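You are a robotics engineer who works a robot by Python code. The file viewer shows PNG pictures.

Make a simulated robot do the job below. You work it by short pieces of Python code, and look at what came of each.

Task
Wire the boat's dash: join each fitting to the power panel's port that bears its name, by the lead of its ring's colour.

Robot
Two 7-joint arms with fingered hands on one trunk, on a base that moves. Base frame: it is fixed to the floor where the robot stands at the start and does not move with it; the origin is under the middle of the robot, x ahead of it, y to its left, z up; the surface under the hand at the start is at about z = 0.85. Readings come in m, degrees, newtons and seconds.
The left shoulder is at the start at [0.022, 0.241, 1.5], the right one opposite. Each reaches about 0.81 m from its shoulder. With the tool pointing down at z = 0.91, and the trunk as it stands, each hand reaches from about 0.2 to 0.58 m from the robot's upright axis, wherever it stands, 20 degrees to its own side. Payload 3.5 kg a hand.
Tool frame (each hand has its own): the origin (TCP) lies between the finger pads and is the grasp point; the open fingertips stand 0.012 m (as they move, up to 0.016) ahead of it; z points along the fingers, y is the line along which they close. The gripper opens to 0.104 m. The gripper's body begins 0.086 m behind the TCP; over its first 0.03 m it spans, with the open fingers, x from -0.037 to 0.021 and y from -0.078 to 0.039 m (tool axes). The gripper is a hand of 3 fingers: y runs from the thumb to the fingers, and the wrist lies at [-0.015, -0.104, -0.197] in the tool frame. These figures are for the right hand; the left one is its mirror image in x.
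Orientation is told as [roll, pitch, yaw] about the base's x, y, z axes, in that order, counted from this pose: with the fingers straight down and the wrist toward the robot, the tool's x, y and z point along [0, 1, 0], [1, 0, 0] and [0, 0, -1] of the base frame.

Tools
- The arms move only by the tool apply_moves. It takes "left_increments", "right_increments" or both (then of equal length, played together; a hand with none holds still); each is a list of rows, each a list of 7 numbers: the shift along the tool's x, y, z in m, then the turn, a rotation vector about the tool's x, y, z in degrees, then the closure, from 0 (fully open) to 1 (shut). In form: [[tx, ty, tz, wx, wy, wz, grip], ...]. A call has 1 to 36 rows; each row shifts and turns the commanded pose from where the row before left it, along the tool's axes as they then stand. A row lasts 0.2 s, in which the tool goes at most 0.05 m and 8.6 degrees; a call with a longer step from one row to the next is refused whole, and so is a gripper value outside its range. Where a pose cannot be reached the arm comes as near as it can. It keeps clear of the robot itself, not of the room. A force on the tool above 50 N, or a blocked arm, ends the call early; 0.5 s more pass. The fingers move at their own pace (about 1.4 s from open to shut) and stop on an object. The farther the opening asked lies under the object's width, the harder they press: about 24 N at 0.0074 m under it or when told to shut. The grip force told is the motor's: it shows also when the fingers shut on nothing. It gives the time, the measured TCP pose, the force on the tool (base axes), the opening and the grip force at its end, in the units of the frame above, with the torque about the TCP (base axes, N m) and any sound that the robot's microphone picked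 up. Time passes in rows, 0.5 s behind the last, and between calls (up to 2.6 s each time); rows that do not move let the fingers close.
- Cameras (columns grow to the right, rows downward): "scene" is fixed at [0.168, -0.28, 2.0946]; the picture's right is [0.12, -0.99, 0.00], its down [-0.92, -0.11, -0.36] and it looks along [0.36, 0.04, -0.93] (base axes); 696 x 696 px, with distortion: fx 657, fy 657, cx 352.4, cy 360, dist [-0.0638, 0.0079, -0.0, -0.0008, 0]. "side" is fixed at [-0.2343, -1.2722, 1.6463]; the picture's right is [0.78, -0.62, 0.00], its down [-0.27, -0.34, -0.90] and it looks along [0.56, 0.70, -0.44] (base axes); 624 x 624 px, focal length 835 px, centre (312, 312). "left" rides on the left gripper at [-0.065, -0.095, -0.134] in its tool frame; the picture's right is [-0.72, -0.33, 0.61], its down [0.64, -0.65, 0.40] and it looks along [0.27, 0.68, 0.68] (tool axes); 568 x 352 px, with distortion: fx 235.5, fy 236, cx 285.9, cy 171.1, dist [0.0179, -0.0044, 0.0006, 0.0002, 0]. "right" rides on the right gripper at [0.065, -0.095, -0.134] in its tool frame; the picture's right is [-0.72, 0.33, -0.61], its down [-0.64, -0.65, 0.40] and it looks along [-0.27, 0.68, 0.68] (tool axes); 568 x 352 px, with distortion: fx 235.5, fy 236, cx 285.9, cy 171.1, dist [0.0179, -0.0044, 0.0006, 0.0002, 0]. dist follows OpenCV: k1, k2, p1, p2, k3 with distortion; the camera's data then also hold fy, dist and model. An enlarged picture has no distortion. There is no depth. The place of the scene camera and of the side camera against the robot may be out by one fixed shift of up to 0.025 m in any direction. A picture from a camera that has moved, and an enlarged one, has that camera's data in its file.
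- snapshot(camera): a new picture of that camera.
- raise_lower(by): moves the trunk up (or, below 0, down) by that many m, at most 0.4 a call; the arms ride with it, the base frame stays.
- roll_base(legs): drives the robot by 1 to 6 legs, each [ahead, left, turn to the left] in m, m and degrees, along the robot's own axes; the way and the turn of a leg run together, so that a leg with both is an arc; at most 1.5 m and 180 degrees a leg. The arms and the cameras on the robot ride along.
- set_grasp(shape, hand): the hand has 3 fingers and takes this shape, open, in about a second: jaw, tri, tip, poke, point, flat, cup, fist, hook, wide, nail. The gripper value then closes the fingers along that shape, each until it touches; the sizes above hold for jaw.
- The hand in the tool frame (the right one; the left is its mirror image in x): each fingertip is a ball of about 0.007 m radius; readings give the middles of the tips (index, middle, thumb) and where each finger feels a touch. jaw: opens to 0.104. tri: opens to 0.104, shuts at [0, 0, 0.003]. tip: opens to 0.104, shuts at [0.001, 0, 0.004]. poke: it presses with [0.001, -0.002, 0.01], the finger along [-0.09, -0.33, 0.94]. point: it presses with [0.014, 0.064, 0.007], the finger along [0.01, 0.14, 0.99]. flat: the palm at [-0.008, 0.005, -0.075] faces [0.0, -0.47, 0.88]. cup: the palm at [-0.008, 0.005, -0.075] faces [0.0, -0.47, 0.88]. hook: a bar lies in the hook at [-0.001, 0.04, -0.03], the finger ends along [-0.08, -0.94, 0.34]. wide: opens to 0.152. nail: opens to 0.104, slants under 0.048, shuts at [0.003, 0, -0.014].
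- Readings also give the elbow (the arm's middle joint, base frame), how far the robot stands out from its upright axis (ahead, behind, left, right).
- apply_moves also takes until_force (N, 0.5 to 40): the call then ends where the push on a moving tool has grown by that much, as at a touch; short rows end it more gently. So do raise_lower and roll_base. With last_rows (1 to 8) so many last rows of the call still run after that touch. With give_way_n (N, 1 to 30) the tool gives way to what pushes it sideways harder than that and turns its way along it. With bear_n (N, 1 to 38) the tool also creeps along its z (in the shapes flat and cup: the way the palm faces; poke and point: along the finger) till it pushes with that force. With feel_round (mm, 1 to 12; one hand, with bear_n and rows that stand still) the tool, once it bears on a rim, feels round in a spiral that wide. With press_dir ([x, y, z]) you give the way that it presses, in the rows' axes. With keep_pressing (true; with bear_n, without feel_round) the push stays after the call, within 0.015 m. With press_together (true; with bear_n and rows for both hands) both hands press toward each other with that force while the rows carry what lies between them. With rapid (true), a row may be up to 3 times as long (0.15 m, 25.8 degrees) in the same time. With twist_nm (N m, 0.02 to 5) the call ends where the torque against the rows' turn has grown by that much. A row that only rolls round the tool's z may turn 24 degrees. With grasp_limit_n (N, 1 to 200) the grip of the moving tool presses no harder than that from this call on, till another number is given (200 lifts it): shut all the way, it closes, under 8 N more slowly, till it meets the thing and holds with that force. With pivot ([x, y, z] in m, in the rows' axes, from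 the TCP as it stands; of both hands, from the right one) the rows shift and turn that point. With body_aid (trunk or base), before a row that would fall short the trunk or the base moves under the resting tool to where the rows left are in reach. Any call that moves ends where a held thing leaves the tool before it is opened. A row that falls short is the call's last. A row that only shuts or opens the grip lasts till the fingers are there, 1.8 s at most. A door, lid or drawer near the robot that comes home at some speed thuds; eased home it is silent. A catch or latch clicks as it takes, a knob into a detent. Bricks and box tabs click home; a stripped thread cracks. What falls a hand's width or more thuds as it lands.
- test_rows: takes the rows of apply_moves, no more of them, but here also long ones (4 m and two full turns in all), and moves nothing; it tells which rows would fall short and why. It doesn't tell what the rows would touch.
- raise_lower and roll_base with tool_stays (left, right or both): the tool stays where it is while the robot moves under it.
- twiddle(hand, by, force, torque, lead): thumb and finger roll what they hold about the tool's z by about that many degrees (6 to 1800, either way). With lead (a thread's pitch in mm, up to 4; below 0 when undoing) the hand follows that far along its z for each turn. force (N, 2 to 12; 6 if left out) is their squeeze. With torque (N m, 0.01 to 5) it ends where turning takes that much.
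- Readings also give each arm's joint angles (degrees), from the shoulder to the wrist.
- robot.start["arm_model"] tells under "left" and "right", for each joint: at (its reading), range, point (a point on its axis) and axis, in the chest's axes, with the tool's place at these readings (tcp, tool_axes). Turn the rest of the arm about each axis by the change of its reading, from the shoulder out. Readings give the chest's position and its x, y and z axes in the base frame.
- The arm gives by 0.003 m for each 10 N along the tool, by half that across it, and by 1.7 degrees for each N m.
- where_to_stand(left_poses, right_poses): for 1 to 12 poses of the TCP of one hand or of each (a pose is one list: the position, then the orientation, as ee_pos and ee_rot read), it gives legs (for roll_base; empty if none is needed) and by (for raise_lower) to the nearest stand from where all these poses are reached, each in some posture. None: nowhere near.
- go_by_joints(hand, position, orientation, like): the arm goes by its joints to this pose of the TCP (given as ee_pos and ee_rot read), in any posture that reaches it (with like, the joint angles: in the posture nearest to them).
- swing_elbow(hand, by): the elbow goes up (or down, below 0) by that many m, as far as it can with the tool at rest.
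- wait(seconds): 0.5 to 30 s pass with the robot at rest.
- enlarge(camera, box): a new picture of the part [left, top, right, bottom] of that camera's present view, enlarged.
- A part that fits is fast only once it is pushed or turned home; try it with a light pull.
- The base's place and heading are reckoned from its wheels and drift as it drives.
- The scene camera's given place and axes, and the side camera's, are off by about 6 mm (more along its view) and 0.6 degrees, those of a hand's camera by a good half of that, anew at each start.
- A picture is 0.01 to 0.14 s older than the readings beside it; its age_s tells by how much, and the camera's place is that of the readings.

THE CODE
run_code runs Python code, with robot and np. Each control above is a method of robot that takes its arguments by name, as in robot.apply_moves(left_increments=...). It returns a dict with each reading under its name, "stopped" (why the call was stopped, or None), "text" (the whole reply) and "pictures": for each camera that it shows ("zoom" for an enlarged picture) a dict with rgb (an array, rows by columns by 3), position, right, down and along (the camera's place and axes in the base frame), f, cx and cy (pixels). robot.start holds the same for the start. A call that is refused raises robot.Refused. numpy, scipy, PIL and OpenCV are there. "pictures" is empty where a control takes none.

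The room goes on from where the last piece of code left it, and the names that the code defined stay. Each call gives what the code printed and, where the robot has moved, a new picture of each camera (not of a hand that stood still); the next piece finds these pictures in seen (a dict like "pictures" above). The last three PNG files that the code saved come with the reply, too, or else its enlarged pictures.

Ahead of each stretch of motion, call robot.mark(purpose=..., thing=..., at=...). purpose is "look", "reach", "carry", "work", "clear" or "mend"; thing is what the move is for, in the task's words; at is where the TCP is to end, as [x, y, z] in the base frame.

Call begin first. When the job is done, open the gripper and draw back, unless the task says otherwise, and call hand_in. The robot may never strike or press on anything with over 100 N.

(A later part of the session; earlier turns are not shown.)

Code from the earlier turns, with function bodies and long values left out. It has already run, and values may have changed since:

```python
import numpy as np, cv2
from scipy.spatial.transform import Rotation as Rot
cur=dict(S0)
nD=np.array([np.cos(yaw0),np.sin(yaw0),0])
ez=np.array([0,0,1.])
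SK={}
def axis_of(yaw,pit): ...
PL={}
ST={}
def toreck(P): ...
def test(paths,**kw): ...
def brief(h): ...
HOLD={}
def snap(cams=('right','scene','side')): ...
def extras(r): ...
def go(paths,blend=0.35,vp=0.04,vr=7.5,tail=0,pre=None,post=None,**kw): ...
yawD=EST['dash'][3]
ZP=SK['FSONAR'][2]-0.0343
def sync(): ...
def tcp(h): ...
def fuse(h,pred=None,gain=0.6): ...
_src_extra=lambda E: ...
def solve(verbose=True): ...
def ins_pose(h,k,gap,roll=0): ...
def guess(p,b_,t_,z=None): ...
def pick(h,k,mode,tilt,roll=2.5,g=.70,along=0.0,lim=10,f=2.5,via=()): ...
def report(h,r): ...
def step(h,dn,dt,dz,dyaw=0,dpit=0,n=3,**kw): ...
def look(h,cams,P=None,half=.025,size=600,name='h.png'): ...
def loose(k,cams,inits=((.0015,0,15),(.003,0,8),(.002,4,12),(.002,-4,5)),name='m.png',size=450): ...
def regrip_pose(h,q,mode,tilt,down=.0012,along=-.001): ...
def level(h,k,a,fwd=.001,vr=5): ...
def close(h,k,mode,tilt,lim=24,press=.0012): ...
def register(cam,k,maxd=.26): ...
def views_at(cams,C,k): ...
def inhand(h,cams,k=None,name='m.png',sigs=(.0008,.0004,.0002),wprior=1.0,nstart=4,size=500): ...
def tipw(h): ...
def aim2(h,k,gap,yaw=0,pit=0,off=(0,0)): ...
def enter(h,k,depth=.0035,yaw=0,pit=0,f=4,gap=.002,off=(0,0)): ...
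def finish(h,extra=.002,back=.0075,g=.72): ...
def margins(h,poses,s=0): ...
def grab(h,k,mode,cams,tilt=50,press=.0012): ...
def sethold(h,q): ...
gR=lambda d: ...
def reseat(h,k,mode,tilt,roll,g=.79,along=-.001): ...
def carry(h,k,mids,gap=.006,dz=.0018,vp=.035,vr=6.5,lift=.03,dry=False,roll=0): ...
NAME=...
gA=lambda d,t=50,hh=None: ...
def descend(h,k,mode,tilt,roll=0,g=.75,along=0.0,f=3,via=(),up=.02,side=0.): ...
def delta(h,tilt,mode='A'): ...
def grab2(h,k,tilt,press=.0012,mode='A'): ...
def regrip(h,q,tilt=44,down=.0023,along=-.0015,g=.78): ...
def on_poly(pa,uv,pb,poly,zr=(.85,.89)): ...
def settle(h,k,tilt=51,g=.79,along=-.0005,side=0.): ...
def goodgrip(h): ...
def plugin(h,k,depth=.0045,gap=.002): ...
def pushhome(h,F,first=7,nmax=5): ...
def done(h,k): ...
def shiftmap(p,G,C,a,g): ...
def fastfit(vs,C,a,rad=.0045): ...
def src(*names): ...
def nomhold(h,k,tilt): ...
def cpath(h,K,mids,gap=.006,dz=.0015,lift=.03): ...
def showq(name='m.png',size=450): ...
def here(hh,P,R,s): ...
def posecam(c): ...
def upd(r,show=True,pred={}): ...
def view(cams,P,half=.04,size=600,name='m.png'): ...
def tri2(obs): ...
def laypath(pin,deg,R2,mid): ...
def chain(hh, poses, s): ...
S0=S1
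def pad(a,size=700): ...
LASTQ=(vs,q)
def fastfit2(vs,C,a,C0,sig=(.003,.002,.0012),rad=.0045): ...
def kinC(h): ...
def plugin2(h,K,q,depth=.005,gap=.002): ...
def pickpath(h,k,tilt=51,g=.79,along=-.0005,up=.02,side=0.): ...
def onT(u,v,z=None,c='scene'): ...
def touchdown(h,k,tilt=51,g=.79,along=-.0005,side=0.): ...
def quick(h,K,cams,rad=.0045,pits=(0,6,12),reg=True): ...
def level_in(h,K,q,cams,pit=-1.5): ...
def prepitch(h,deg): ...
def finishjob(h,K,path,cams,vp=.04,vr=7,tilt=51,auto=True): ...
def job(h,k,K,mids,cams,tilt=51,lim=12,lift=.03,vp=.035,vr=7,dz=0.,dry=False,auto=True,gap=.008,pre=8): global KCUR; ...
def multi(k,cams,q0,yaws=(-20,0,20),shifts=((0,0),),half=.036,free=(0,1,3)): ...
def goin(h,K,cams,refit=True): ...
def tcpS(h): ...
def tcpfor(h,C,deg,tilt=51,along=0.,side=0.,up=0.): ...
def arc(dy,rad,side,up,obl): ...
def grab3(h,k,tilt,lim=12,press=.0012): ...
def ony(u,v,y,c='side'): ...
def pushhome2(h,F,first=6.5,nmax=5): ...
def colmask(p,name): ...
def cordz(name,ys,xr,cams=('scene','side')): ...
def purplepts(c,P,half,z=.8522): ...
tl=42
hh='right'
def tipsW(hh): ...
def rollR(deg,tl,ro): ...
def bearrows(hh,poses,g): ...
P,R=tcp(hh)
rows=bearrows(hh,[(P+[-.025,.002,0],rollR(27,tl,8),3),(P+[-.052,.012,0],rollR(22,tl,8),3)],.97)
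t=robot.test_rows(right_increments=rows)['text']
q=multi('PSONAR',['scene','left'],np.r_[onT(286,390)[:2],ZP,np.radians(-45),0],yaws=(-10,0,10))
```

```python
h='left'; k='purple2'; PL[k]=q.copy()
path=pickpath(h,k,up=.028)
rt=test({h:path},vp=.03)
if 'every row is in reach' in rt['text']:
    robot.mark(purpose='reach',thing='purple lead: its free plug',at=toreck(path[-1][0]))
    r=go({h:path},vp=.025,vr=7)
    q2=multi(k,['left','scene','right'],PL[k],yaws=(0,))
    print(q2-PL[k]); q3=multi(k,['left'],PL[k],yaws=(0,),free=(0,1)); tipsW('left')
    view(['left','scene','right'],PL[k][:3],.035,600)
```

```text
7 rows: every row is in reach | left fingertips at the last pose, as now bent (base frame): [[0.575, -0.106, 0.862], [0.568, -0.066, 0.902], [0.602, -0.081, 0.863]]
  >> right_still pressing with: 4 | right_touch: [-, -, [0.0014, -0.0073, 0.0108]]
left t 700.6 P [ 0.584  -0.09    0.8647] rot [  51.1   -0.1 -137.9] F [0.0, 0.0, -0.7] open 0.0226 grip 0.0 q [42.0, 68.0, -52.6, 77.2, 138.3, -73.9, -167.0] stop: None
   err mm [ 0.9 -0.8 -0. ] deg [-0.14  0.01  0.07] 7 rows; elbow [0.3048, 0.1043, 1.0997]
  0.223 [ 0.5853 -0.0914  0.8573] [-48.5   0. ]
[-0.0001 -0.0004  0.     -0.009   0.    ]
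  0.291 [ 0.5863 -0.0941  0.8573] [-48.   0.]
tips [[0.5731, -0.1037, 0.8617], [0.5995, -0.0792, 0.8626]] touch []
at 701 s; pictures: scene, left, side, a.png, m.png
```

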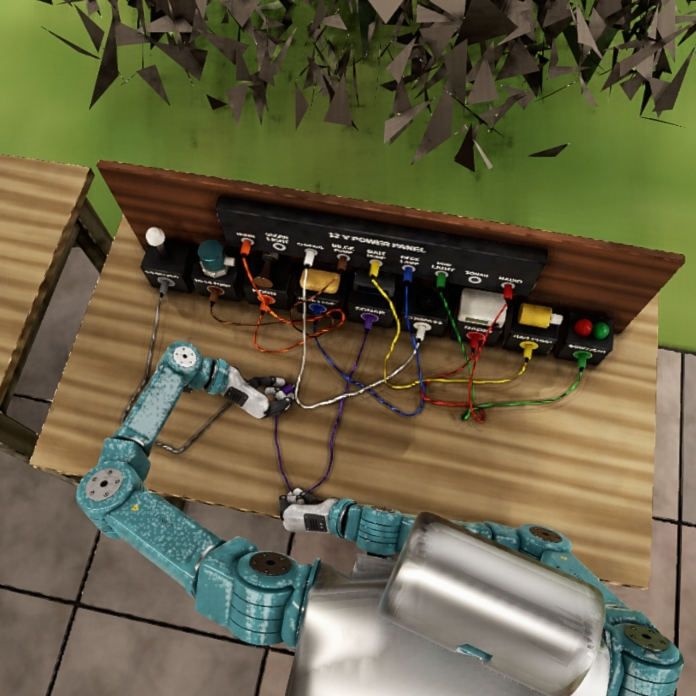

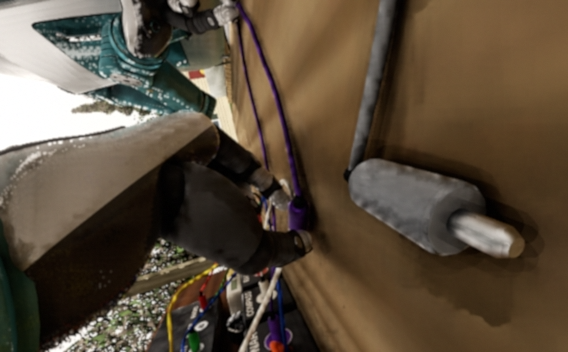

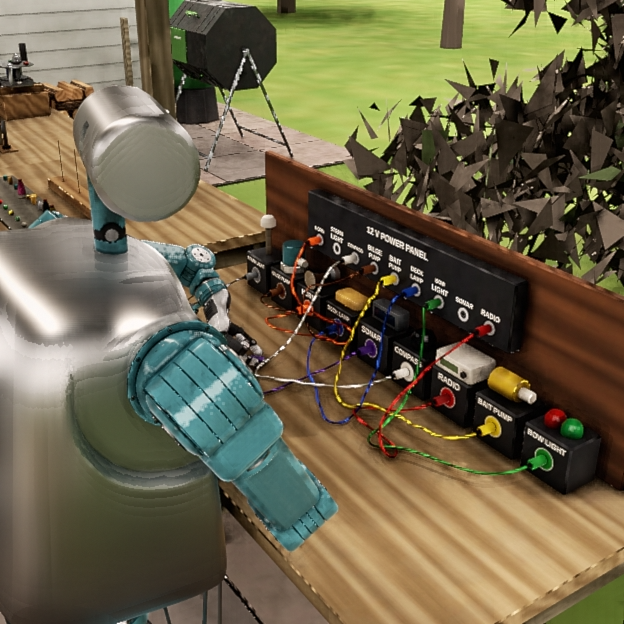

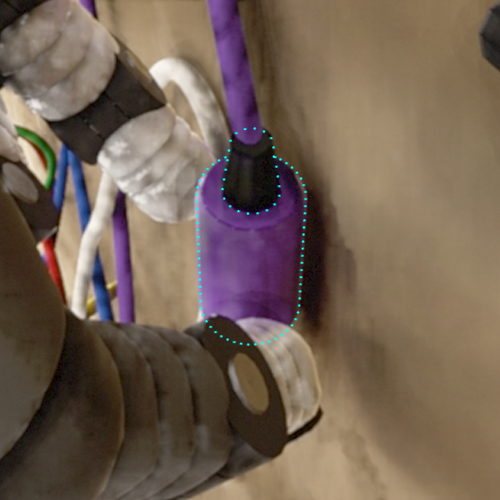

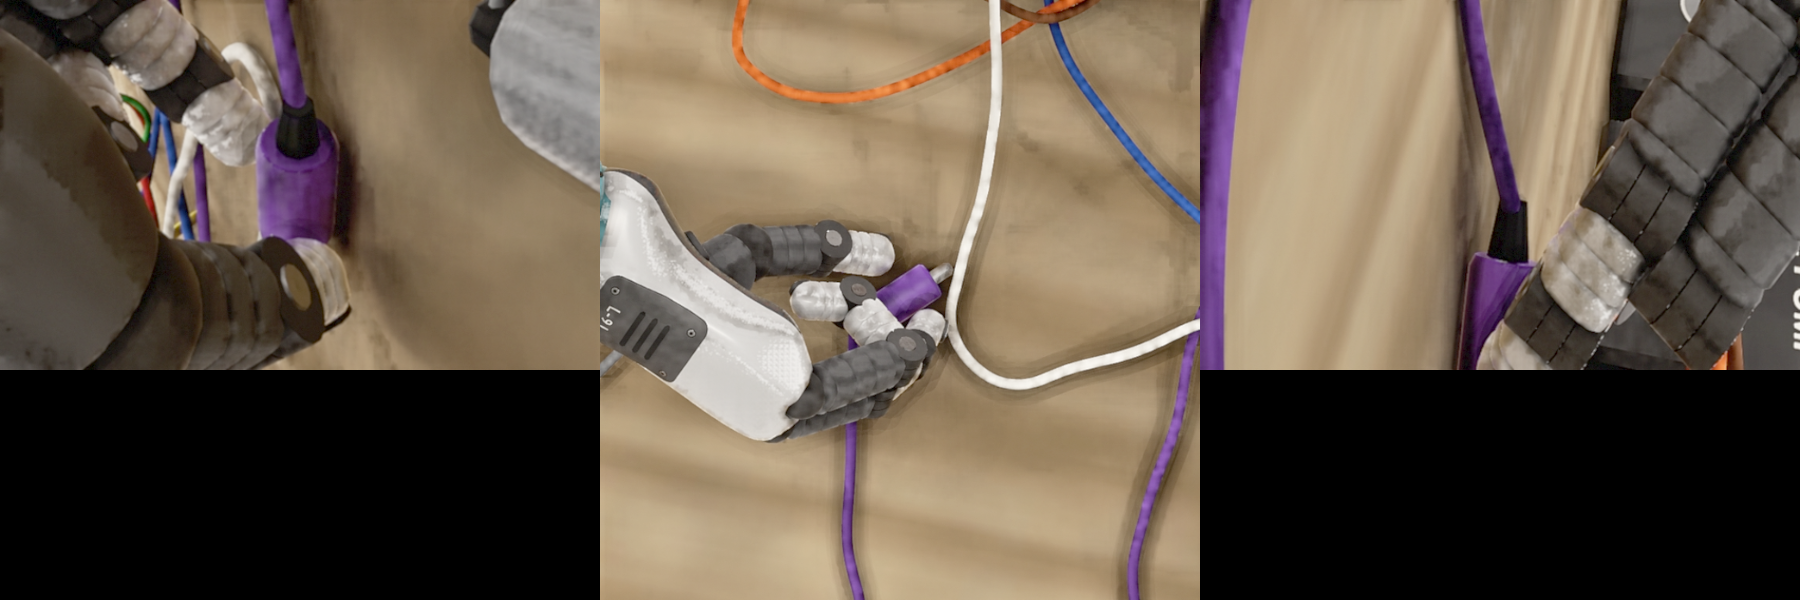

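```python
PL[k]=q2.copy(); PL[k][:2]+=[.0003,-.0006]; K=KCUR='PSONAR'
z=touchdown(h,k)
mids=[((.565,-.135,.935),-42),((.60,-.27,1.015),-22),((.66,-.385,1.05),-9)]
nomhold(h,k,51); prepitch(h,4)
Pr,Rr=tcp('right')
pr=[(Pr+np.array([0,0,.016]),Rr,.82),(np.array([.42,-.20,.915]),gA(28,44,'right'),.79),(np.array([.48,-.42,.95]),gA(15,46,'right'),.79),(np.array([.5975,-.702,.98]),gA(-20,45,'right'),.79)]
rt=test({h:cpath(h,K,mids,gap=.008,dz=0,lift=.03),'right':pr},vp=.035,vr=7)
if z<=.0124 and 'every row is in reach' in rt['text']:
    ok=grab3(h,k,51,12); print(ok); tipsW(h)
    view(['left','scene'],PL[k][:3],.03,700)
```

```text
>> left_touch: [[-0.0034, 0.0192, 0.0124], -, [-0.0022, -0.0221, 0.0118]] | right_still pressing with: 4 | right_touch: [[0.0023, 0.0021, 0.0077], -, [0.0007, -0.0073, 0.0103]] | stopped in row 7 (left hand): the force on the tool changed by as much as was asked; the commanded pose now lies on the row's line, as far along as the tool got
left t 702.5 P [ 0.5828 -0.0897  0.8596] rot [  51.1    0.  -137.8] F [-0.2, -0.5, 1.0] open 0.0226 grip 0.1 q [37.2, 66.2, -46.0, 76.7, 135.0, -75.2, -166.0] stop: stopped in row 7 (left hand): the force on the tool changed by as much as was asked; the commanded pose now lies on the row's line, as far along as the tool got
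TCP over table mm 9.8 tips [[-0.0005, 0.0172, 0.0041], [0.0095, -0.0045, -0.0487], [-0.0001, -0.0188, 0.0031]]
21 rows: every row is in reach | left fingertips at the last pose, as now bent (base frame): [[0.751, -0.45, 1.024], [0.721, -0.426, 1.066], [0.753, -0.414, 1.024]] | right fingertips at the last pose, as now bent (base frame): [[0.602, -0.699, 0.977], [0.568, -0.695, 1.026], [0.6, -0.71, 0.981]]
  >> left_mean force: [-0.15, -0.19, 2.44] | left_touch: [[-0.0016, 0.0086, 0.0049], -, [-0.0011, -0.007, 0.0028]] | right_mean force: [1.55, -0.43, 3.33] | right_still pressing with: 4 | right_touch: [[0.0028, 0.0026, 0.0067], -, [0.0014, -0.0075, 0.0095]]
left t 703.6 P [ 0.5827 -0.0896  0.8598] rot [  51.1   -0.1 -137.8] F [-0.8, -0.5, 3.9] open 0.0169 grip 11.8 q [37.2, 66.2, -46.0, 76.5, 135.1, -75.3, -166.2] stop: None
touch down 3.5 tips down 1.7
[[-0.0004, 0.0133, 0.0025], [0.008, -0.0027, -0.0547], [-0.0002, -0.0117, 0.0023]] [[-0.0016, 0.0086, 0.0049], None, [-0.0011, -0.007, 0.0028]]
True
tips [[0.5739, -0.0998, 0.858], [0.5924, -0.0829, 0.8582]] touch [[0.5782, -0.0974, 0.8555], [0.5888, -0.086, 0.8572]]
at 704 s; pictures: scene, left, side, m.png
```

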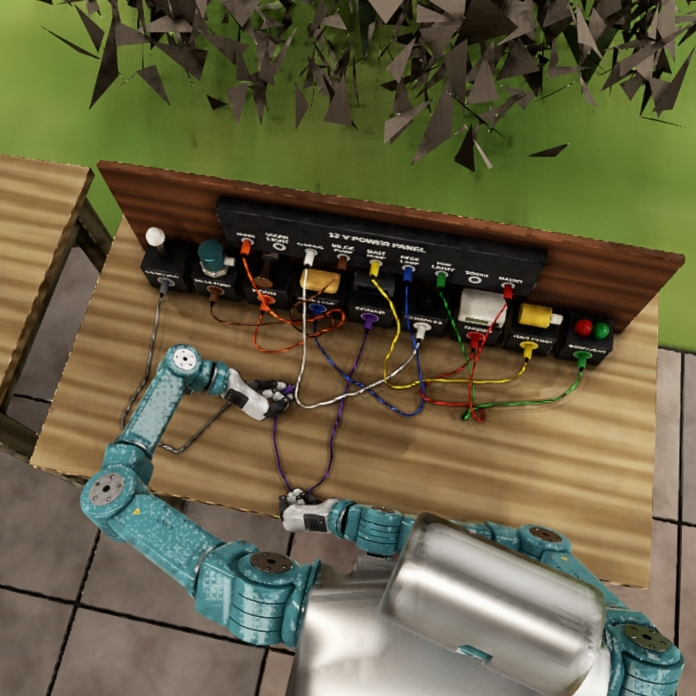

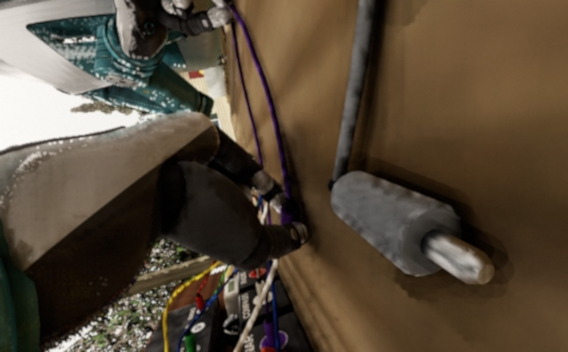

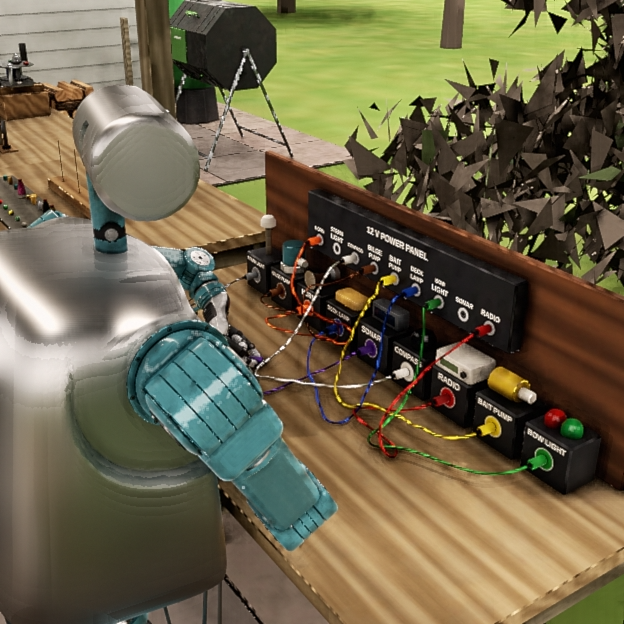

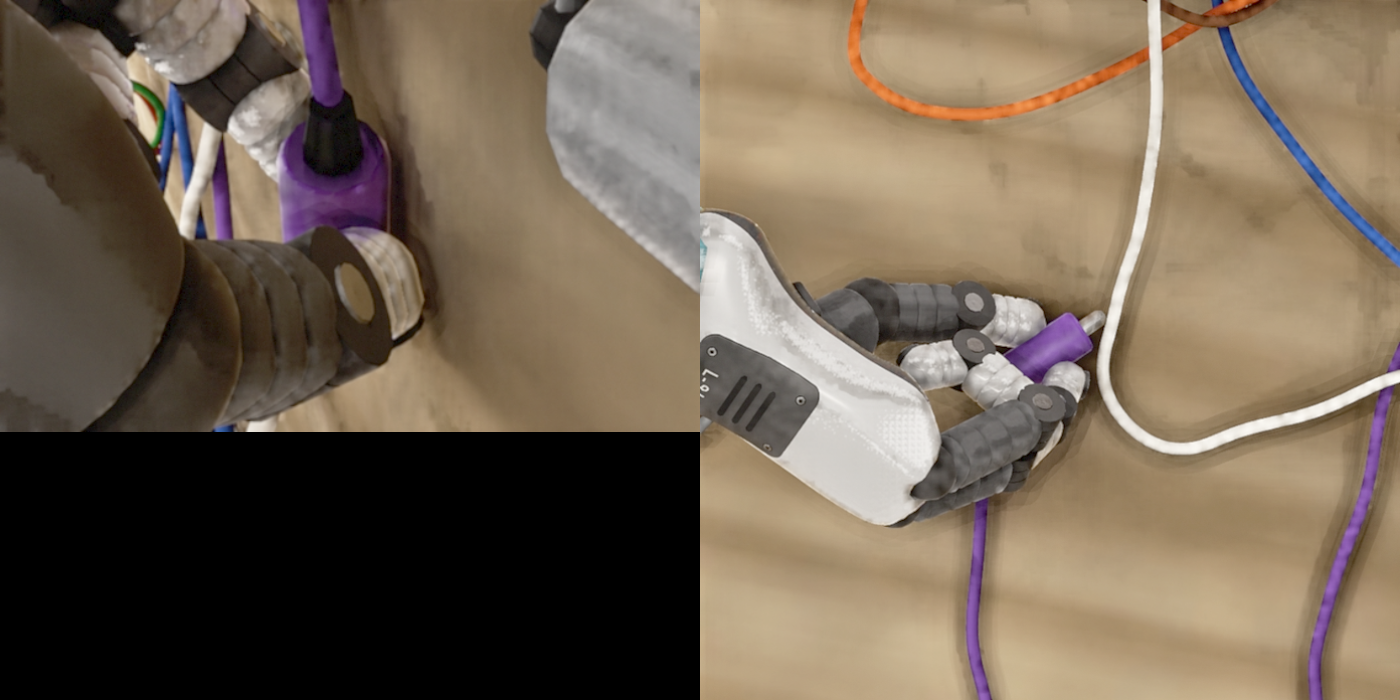

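```python
prepitch(h,4)
path=cpath(h,K,mids,gap=.008,dz=0,lift=.03); path[0]=(path[0][0]+np.array([-.005,.004,0]),path[0][1],1.)
robot.mark(purpose='carry',thing=NAME[K],at=toreck(path[-1][0]))
r=go({h:path,'right':pr},vp=.035,vr=7,tail=1); HOLD[h]['tilt']=np.degrees(np.arccos(-tcp(h)[1][2,2])); print(ST[h+'_fingertips'],ST.get(h+'_touch')); delta(h,HOLD[h]['tilt'])
cams=['left','scene','side']
t=ST.get(h+'_touch')
if not r['stopped'] and t and t[0] is not None and t[2] is not None:
    q,s,d=quick(h,K,cams,pits=(-5,1,7)); showq(size=600); print(s,d)
```

```text
>> left_touch: [[-0.0019, 0.0073, 0.004], -, [0.0, -0.0073, 0.0024]]
left t 708.6 P [ 0.747  -0.4305  1.0241] rot [ 47.    0.1 -95.2] F [-0.4, -0.3, -1.1] open 0.0118 grip 5.7 q [73.6, 21.2, -59.8, 86.4, 55.4, -51.8, -49.5] stop: None
   err mm [-1.2 -1.5 -3.7] deg [ 0.11  0.09 -0.35] 22 rows; elbow [0.4718, -0.0971, 1.0952]
right t 708.6 P [ 0.5995 -0.7012  0.9815] rot [-44.8   0.2  70. ] F [-0.4, -0.8, 0.2] open 0.0197 grip 0.0 q [61.2, 73.1, -62.8, 123.3, 55.2, -36.7, -31.6] stop: None
   err mm [2.  0.8 1.5] deg [-0.12  0.26 -0.02] 22 rows; elbow [0.222, -0.9269, 1.144]
[[-0.0012, 0.0122, 0.0038], [0.0094, -0.0027, -0.0582], [0.0004, -0.0135, 0.0029]] [[-0.0019, 0.0073, 0.004], None, [0.0, -0.0073, 0.0024]]
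touch down 2.9 tips down 2.6
 reg left [0. 0. 0.] []
fit 0.198 tip-socket [-8.6 -2.4 -5.5] yaw,pitch off [ 0.3 -4. ] vs fingers [ 0.6 -1.1 -0.6] t 708.6
fit 0.197 tip-socket [-8.6 -2.2 -5.5] yaw,pitch off [ 0.8 -4. ] vs fingers [ 0.6 -1.1 -0.6] t 708.6
fit 0.163 tip-socket [-10.   -1.8   0.2] yaw,pitch off [-0.7  5.9] vs fingers [-0.7 -0.2  1.2] t 708.6
0.1983681562438713 0.0013749141926575482
at 709 s; pictures: scene, right, left, side, m.png
```

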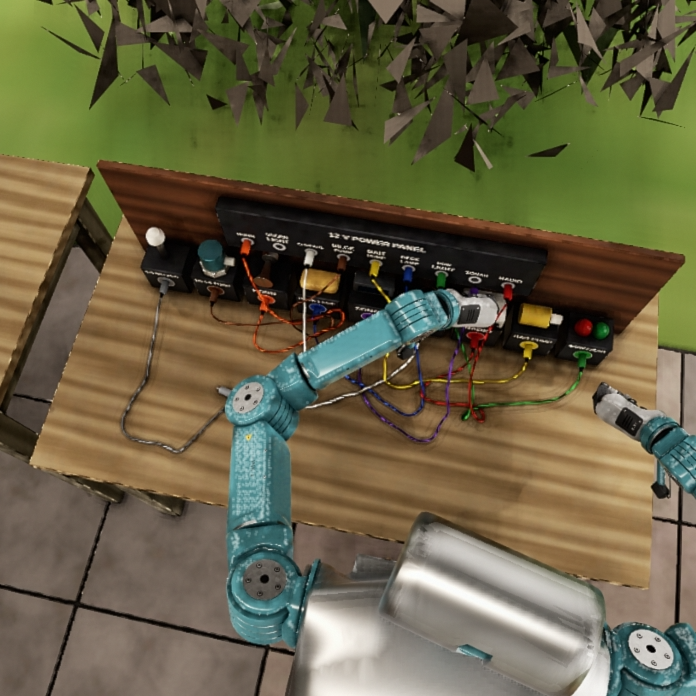

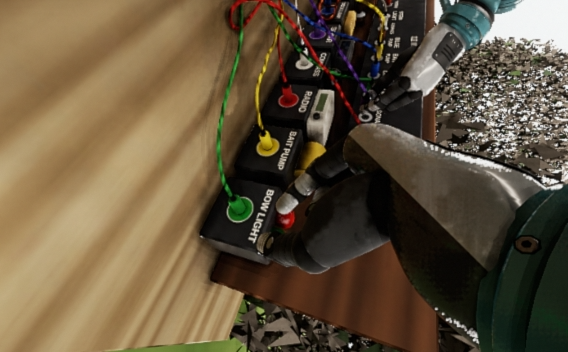

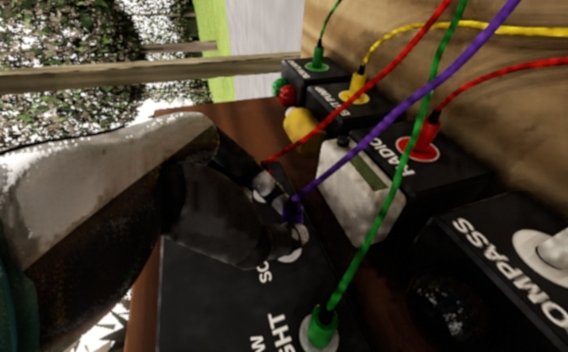

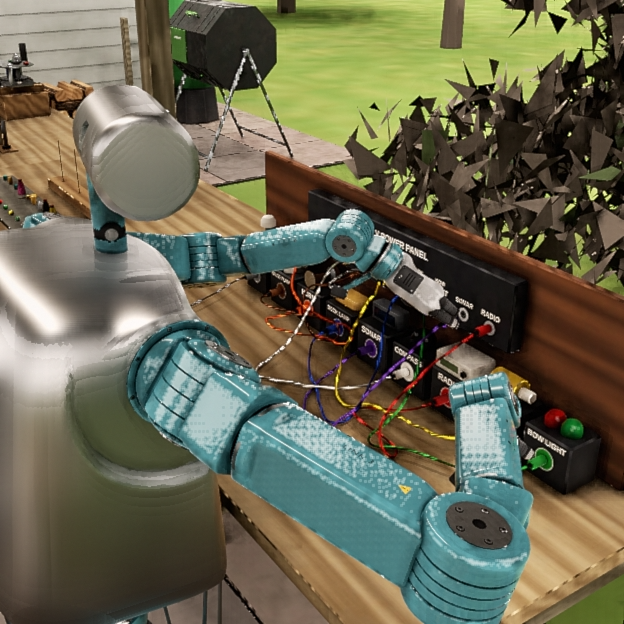

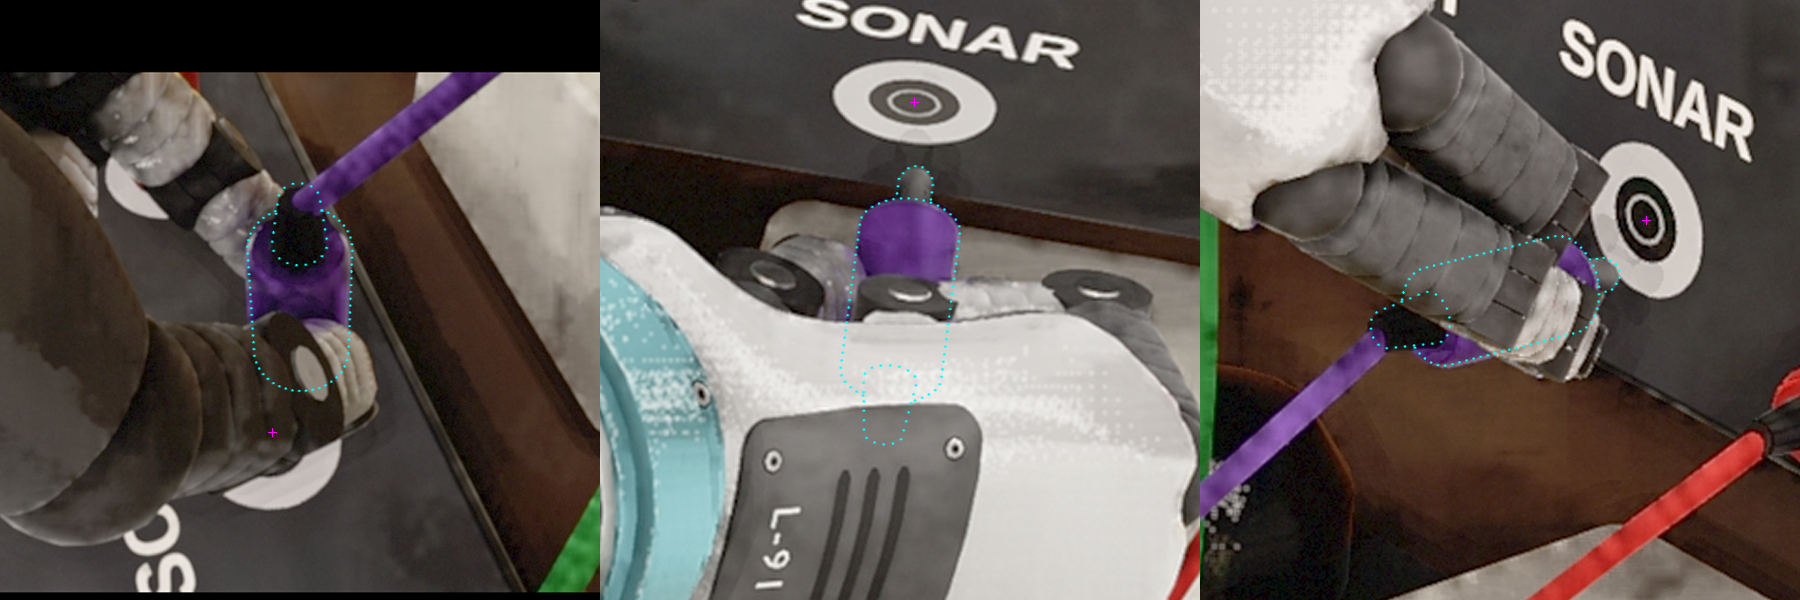

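```python
r=robot.snapshot(camera='left'); print({k:v for k,v in r.items() if k not in('pictures',)})
print(r['pictures']['left']['position'],cur['left']['position'],seen['left']['position'])
```

```text
{'stopped': None, 'text': 'taken', 'taken': ''}
[ 0.6159 -0.326   1.069 ] [ 0.6161 -0.3262  1.0688] [ 0.6159 -0.326   1.069 ]
at 709 s; pictures: none, as the robot has not moved
```

```python
q=LASTQ[1]; sethold(h,q); P1,R1=aim2(h,K,.0045,yaw=0,pit=-1.)
HOLD[h]['tilt']=np.degrees(np.arccos(-R1[2,2]))
robot.mark(purpose='work',thing=NAME[K]+': line it up',at=toreck(P1))
r=go({h:[(P1,R1,1.)]},vp=.004,vr=4,tail=1,grasp_limit_n=12); print(ST[h+'_fingertips'],ST.get(h+'_touch')); delta(h,HOLD[h]['tilt'])
q,s,d=quick(h,K,cams,.003,pits=(0,3),reg=False); showq(size=600)
```

```text
>> left_touch: [[-0.0016, 0.007, 0.0042], -, [0.0001, -0.0068, 0.0028]]
left t 709.6 P [ 0.7507 -0.428   1.0283] rot [ 50.3   0.3 -95.2] F [0.1, 0.1, -0.5] open 0.0118 grip 5.8 q [73.0, 22.1, -59.9, 88.1, 52.5, -50.2, -49.3] stop: None
   err mm [-0.3  0.3  0.1] deg [ 0.15 -0.31  0.25] 5 rows; elbow [0.4665, -0.0931, 1.0905]
[[-0.0012, 0.0122, 0.0038], [0.0094, -0.0027, -0.0582], [0.0004, -0.0135, 0.0029]] [[-0.0016, 0.007, 0.0042], None, [0.0001, -0.0068, 0.0028]]
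touch down 2.8 tips down 2.5
fit 0.202 tip-socket [-5.7  1.3  0.3] yaw,pitch off [ 3.5 -1.8] vs fingers [-0.9 -1.6  0.1] t 709.6
fit 0.192 tip-socket [-6.1  1.2  1.8] yaw,pitch off [2.5 0.8] vs fingers [-1.3 -1.3  0.6] t 709.6
at 710 s; pictures: scene, left, side, m.png
```

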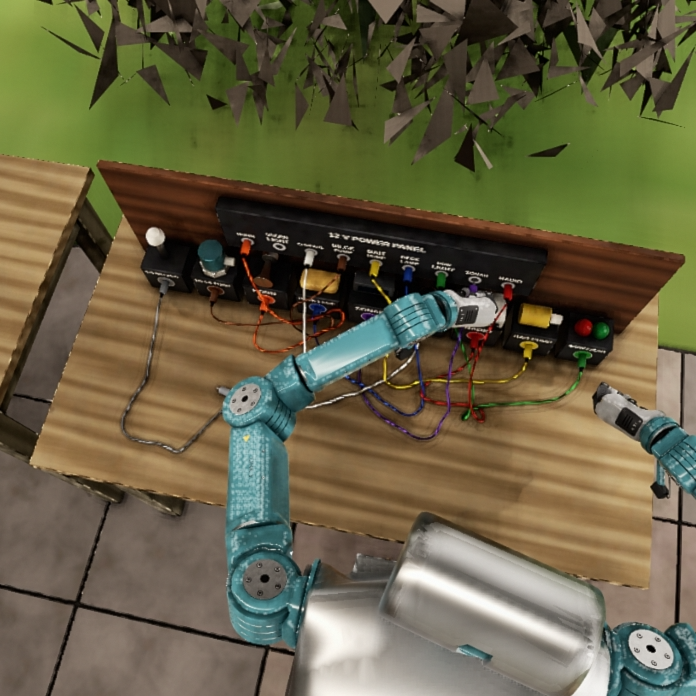

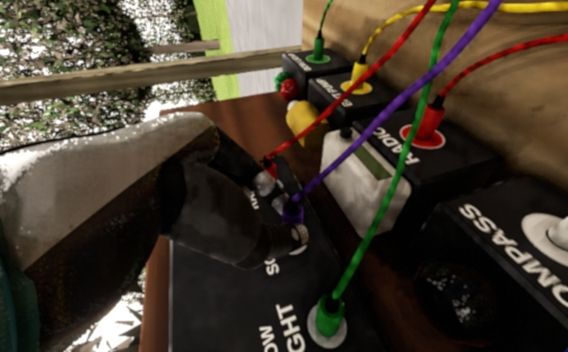

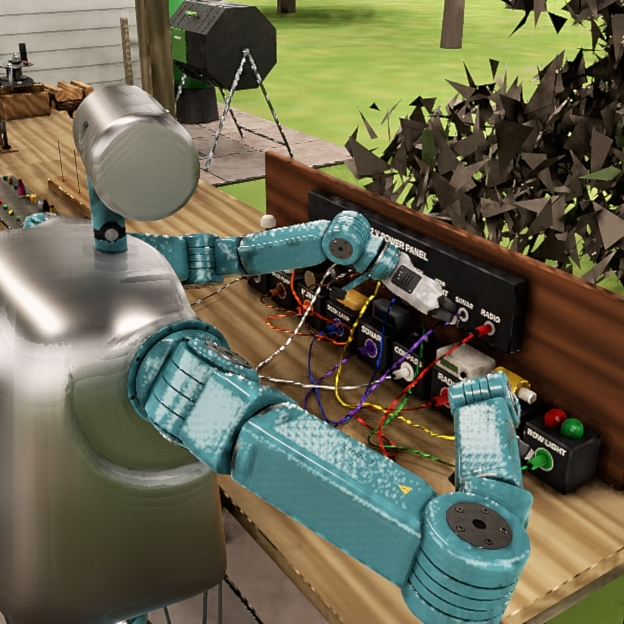

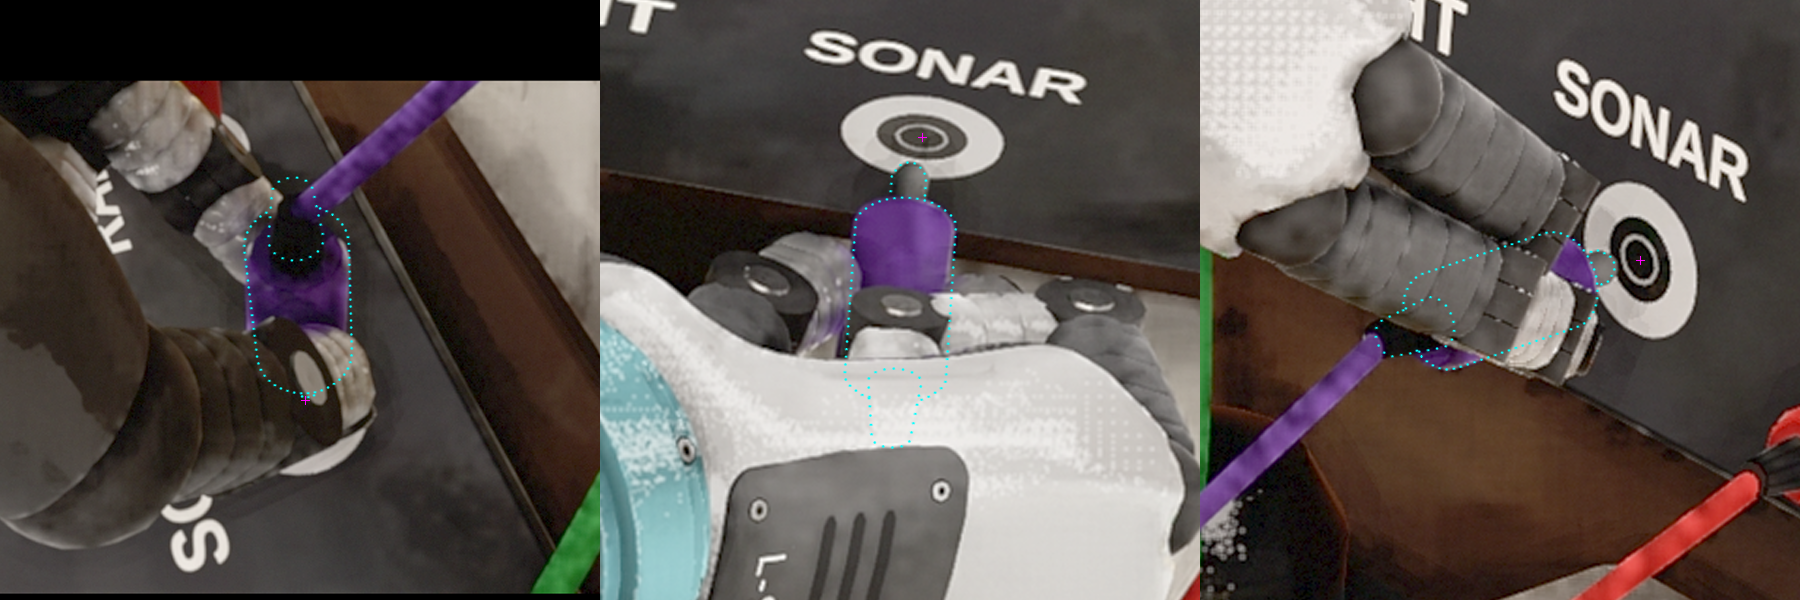

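```python
q=LASTQ[1].copy(); tip=q[:3]+axis_of(*q[3:])*.023; q[3]=yawD+np.radians(1.5); q[4]=np.radians(-1.5); q[:3]=tip-axis_of(*q[3:])*.023
sethold(h,q); ok=plugin2(h,K,q); print(ok)
if ok: done(h,K)
view(cams,SK[K]-nD*.012,.04,600)
```

```text
F n,t,z [-4.14  0.5  -0.12] T [-0.02, 0.03, 0.0] TCP [-23.6  -1.    3.1] rot [51.5, 0.5, -96.1] grip 11.7 [[-0.0013, 0.0064, 0.0033], None, [-0.0007, -0.0081, 0.0031]] None []
touch down 2.8 tips down 2.6
F n,t,z [-10.56   0.99   0.3 ] T [0.01, 0.04, 0.05] TCP [-19.7  -0.6   3.2] rot [51.5, 0.5, -96.2] grip 23.9 [[-0.002, 0.0069, 0.003], None, [-0.0015, -0.0075, 0.003]] None []
F n,t,z [-9.02  0.68  0.31] T [-0.02, 0.03, 0.04] TCP [-16.1  -0.1   4.3] rot [51.5, 0.5, -96.2] grip 23.8 [[-0.0019, 0.007, 0.0028], None, [-0.0021, -0.0068, 0.003]] None ['heard: snap']
True
left t 717.0 P [ 0.764  -0.4277  1.0272] rot [ 51.6   0.7 -96. ] F [0.1, 0.1, 0.1] open 0.0302 grip 0.0 q [73.4, 21.2, -60.1, 84.5, 54.2, -47.8, -53.4] stop: None
at 717 s; pictures: scene, left, side, m.png
```

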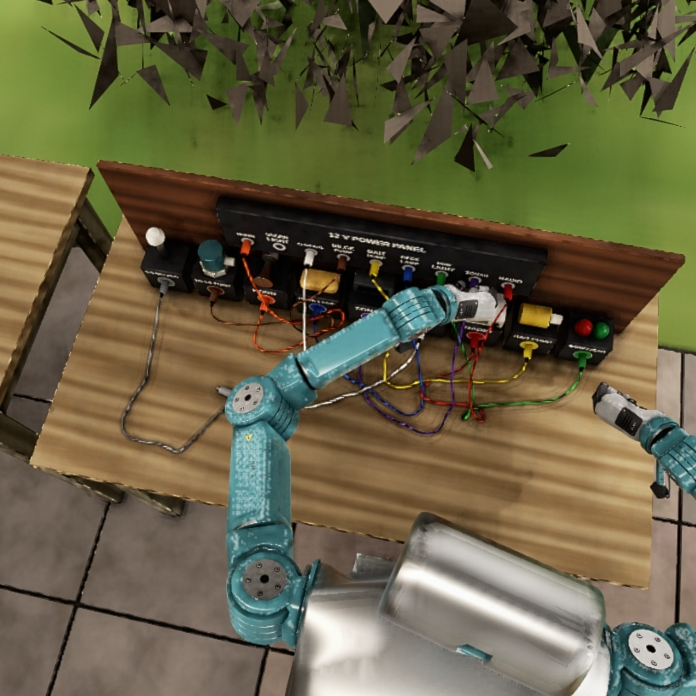

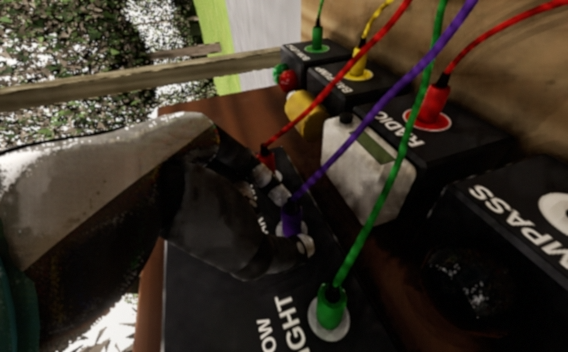

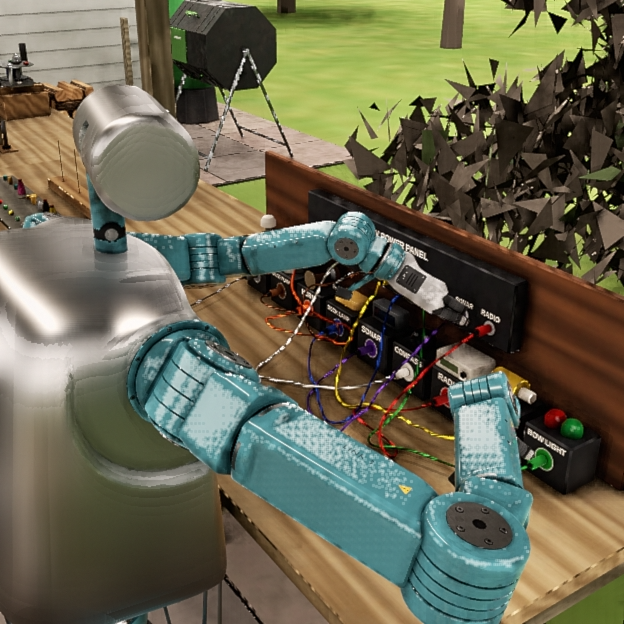

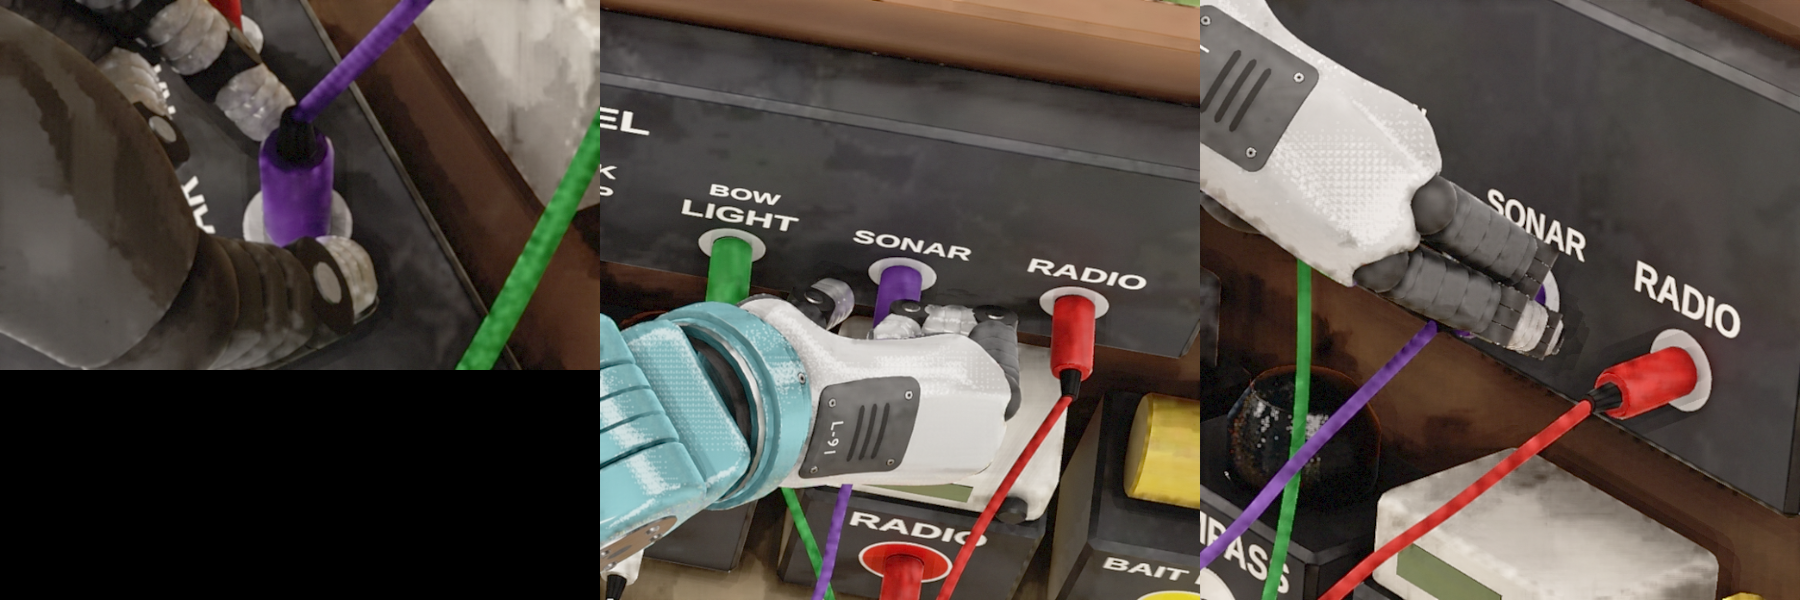

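```python
sync()
k='grey2'; K='PSTERN'; print(PL[k],SK[K])
qg2=multi(k,['scene'],PL[k],yaws=(0,)); print(qg2-PL[k])
P,R=tcp(h)
via=[(P-nD*.026+ez*.032,R,.76),(np.array([.665,-.33,1.065]),gA(2,51),.79),(np.array([.615,-.12,1.02]),gA(30,51),.79),(np.array([.58,-.0,.93]),gA(64,51),.79)]
path=via+pickpath(h,k,up=.028)
rt=test({h:path})
G=path[-1][0]
print(chain(h,[(v[0],y,51) for v,y in zip(via,(-5,2,30,64))]+[(G,72,51),(G+ez*.03,72,51),((.61,.02,.96),45,51),((.67,-.02,1.04),10,50),((.735,-.056,1.032),-5,48),((.78,-.06,1.028),-5,51)],S0))
```

```text
[0.5709 0.027  0.8573 1.2512 0.    ] [ 0.8143 -0.0608  1.0246]
  0.336 [0.5698 0.0273 0.8573] [70.6  0. ]
[-0.0012  0.0003  0.     -0.0187  0.    ]
18 rows: every row is in reach | left fingertips at the last pose, as now bent (base frame): [[0.596, 0.016, 0.86], [0.561, -0.009, 0.9], [0.554, 0.029, 0.86]]
ok
at 717 s; pictures: scene, side, a.png
```

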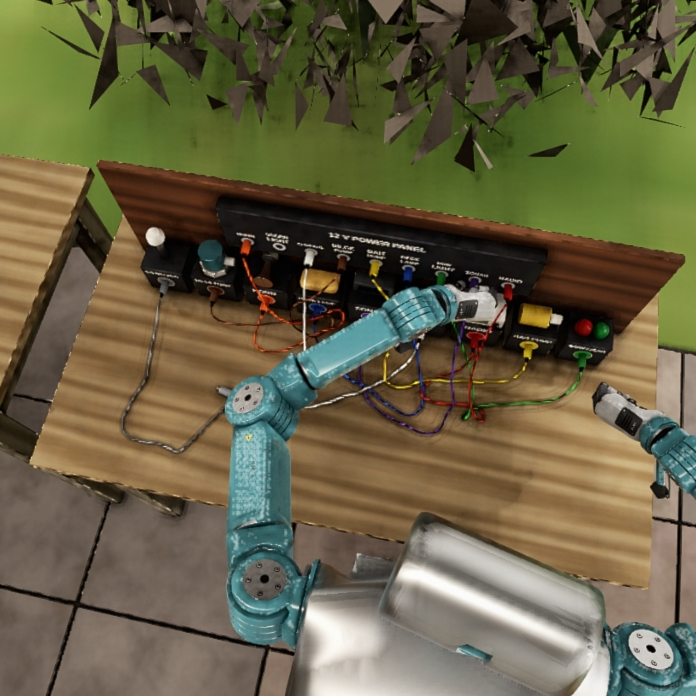

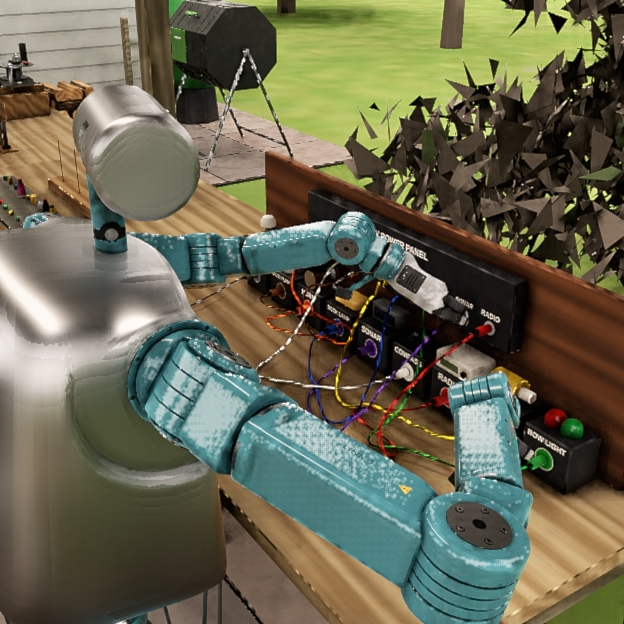

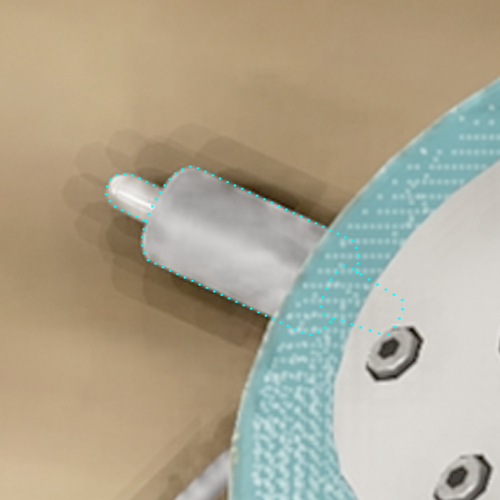

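```python
PL[k]=(PL[k]+qg2)/2
path=via+pickpath(h,k,up=.028)
robot.mark(purpose='reach',thing='grey lead: its free plug',at=toreck(path[-1][0]))
r=go({h:path},tail=1)
q2=multi(k,['left','scene'],PL[k],yaws=(0,)); print(q2-PL[k]); tipsW(h)
view(['left','scene','side'],PL[k][:3],.035,600)
```

```text
left t 721.0 P [0.5705 0.0239 0.8636] rot [ 50.8  -0.2 -19. ] F [0.9, -0.1, -0.1] open 0.0214 grip 0.0 q [23.7, 73.8, -53.6, 124.9, -8.2, -74.6, 39.2] stop: None
   err mm [ 0.5 -0.4 -1.1] deg [-0.25 -0.12 -0.18] 19 rows; elbow [0.2662, 0.1198, 1.1059]
  0.246 [0.5697 0.0275 0.8573] [70.  0.]
[-0.0007  0.0004  0.     -0.0198  0.    ]
tips [[0.5891, 0.0207, 0.8614], [0.5534, 0.0326, 0.8615]] touch []
at 721 s; pictures: scene, left, side, a.png, m.png
```

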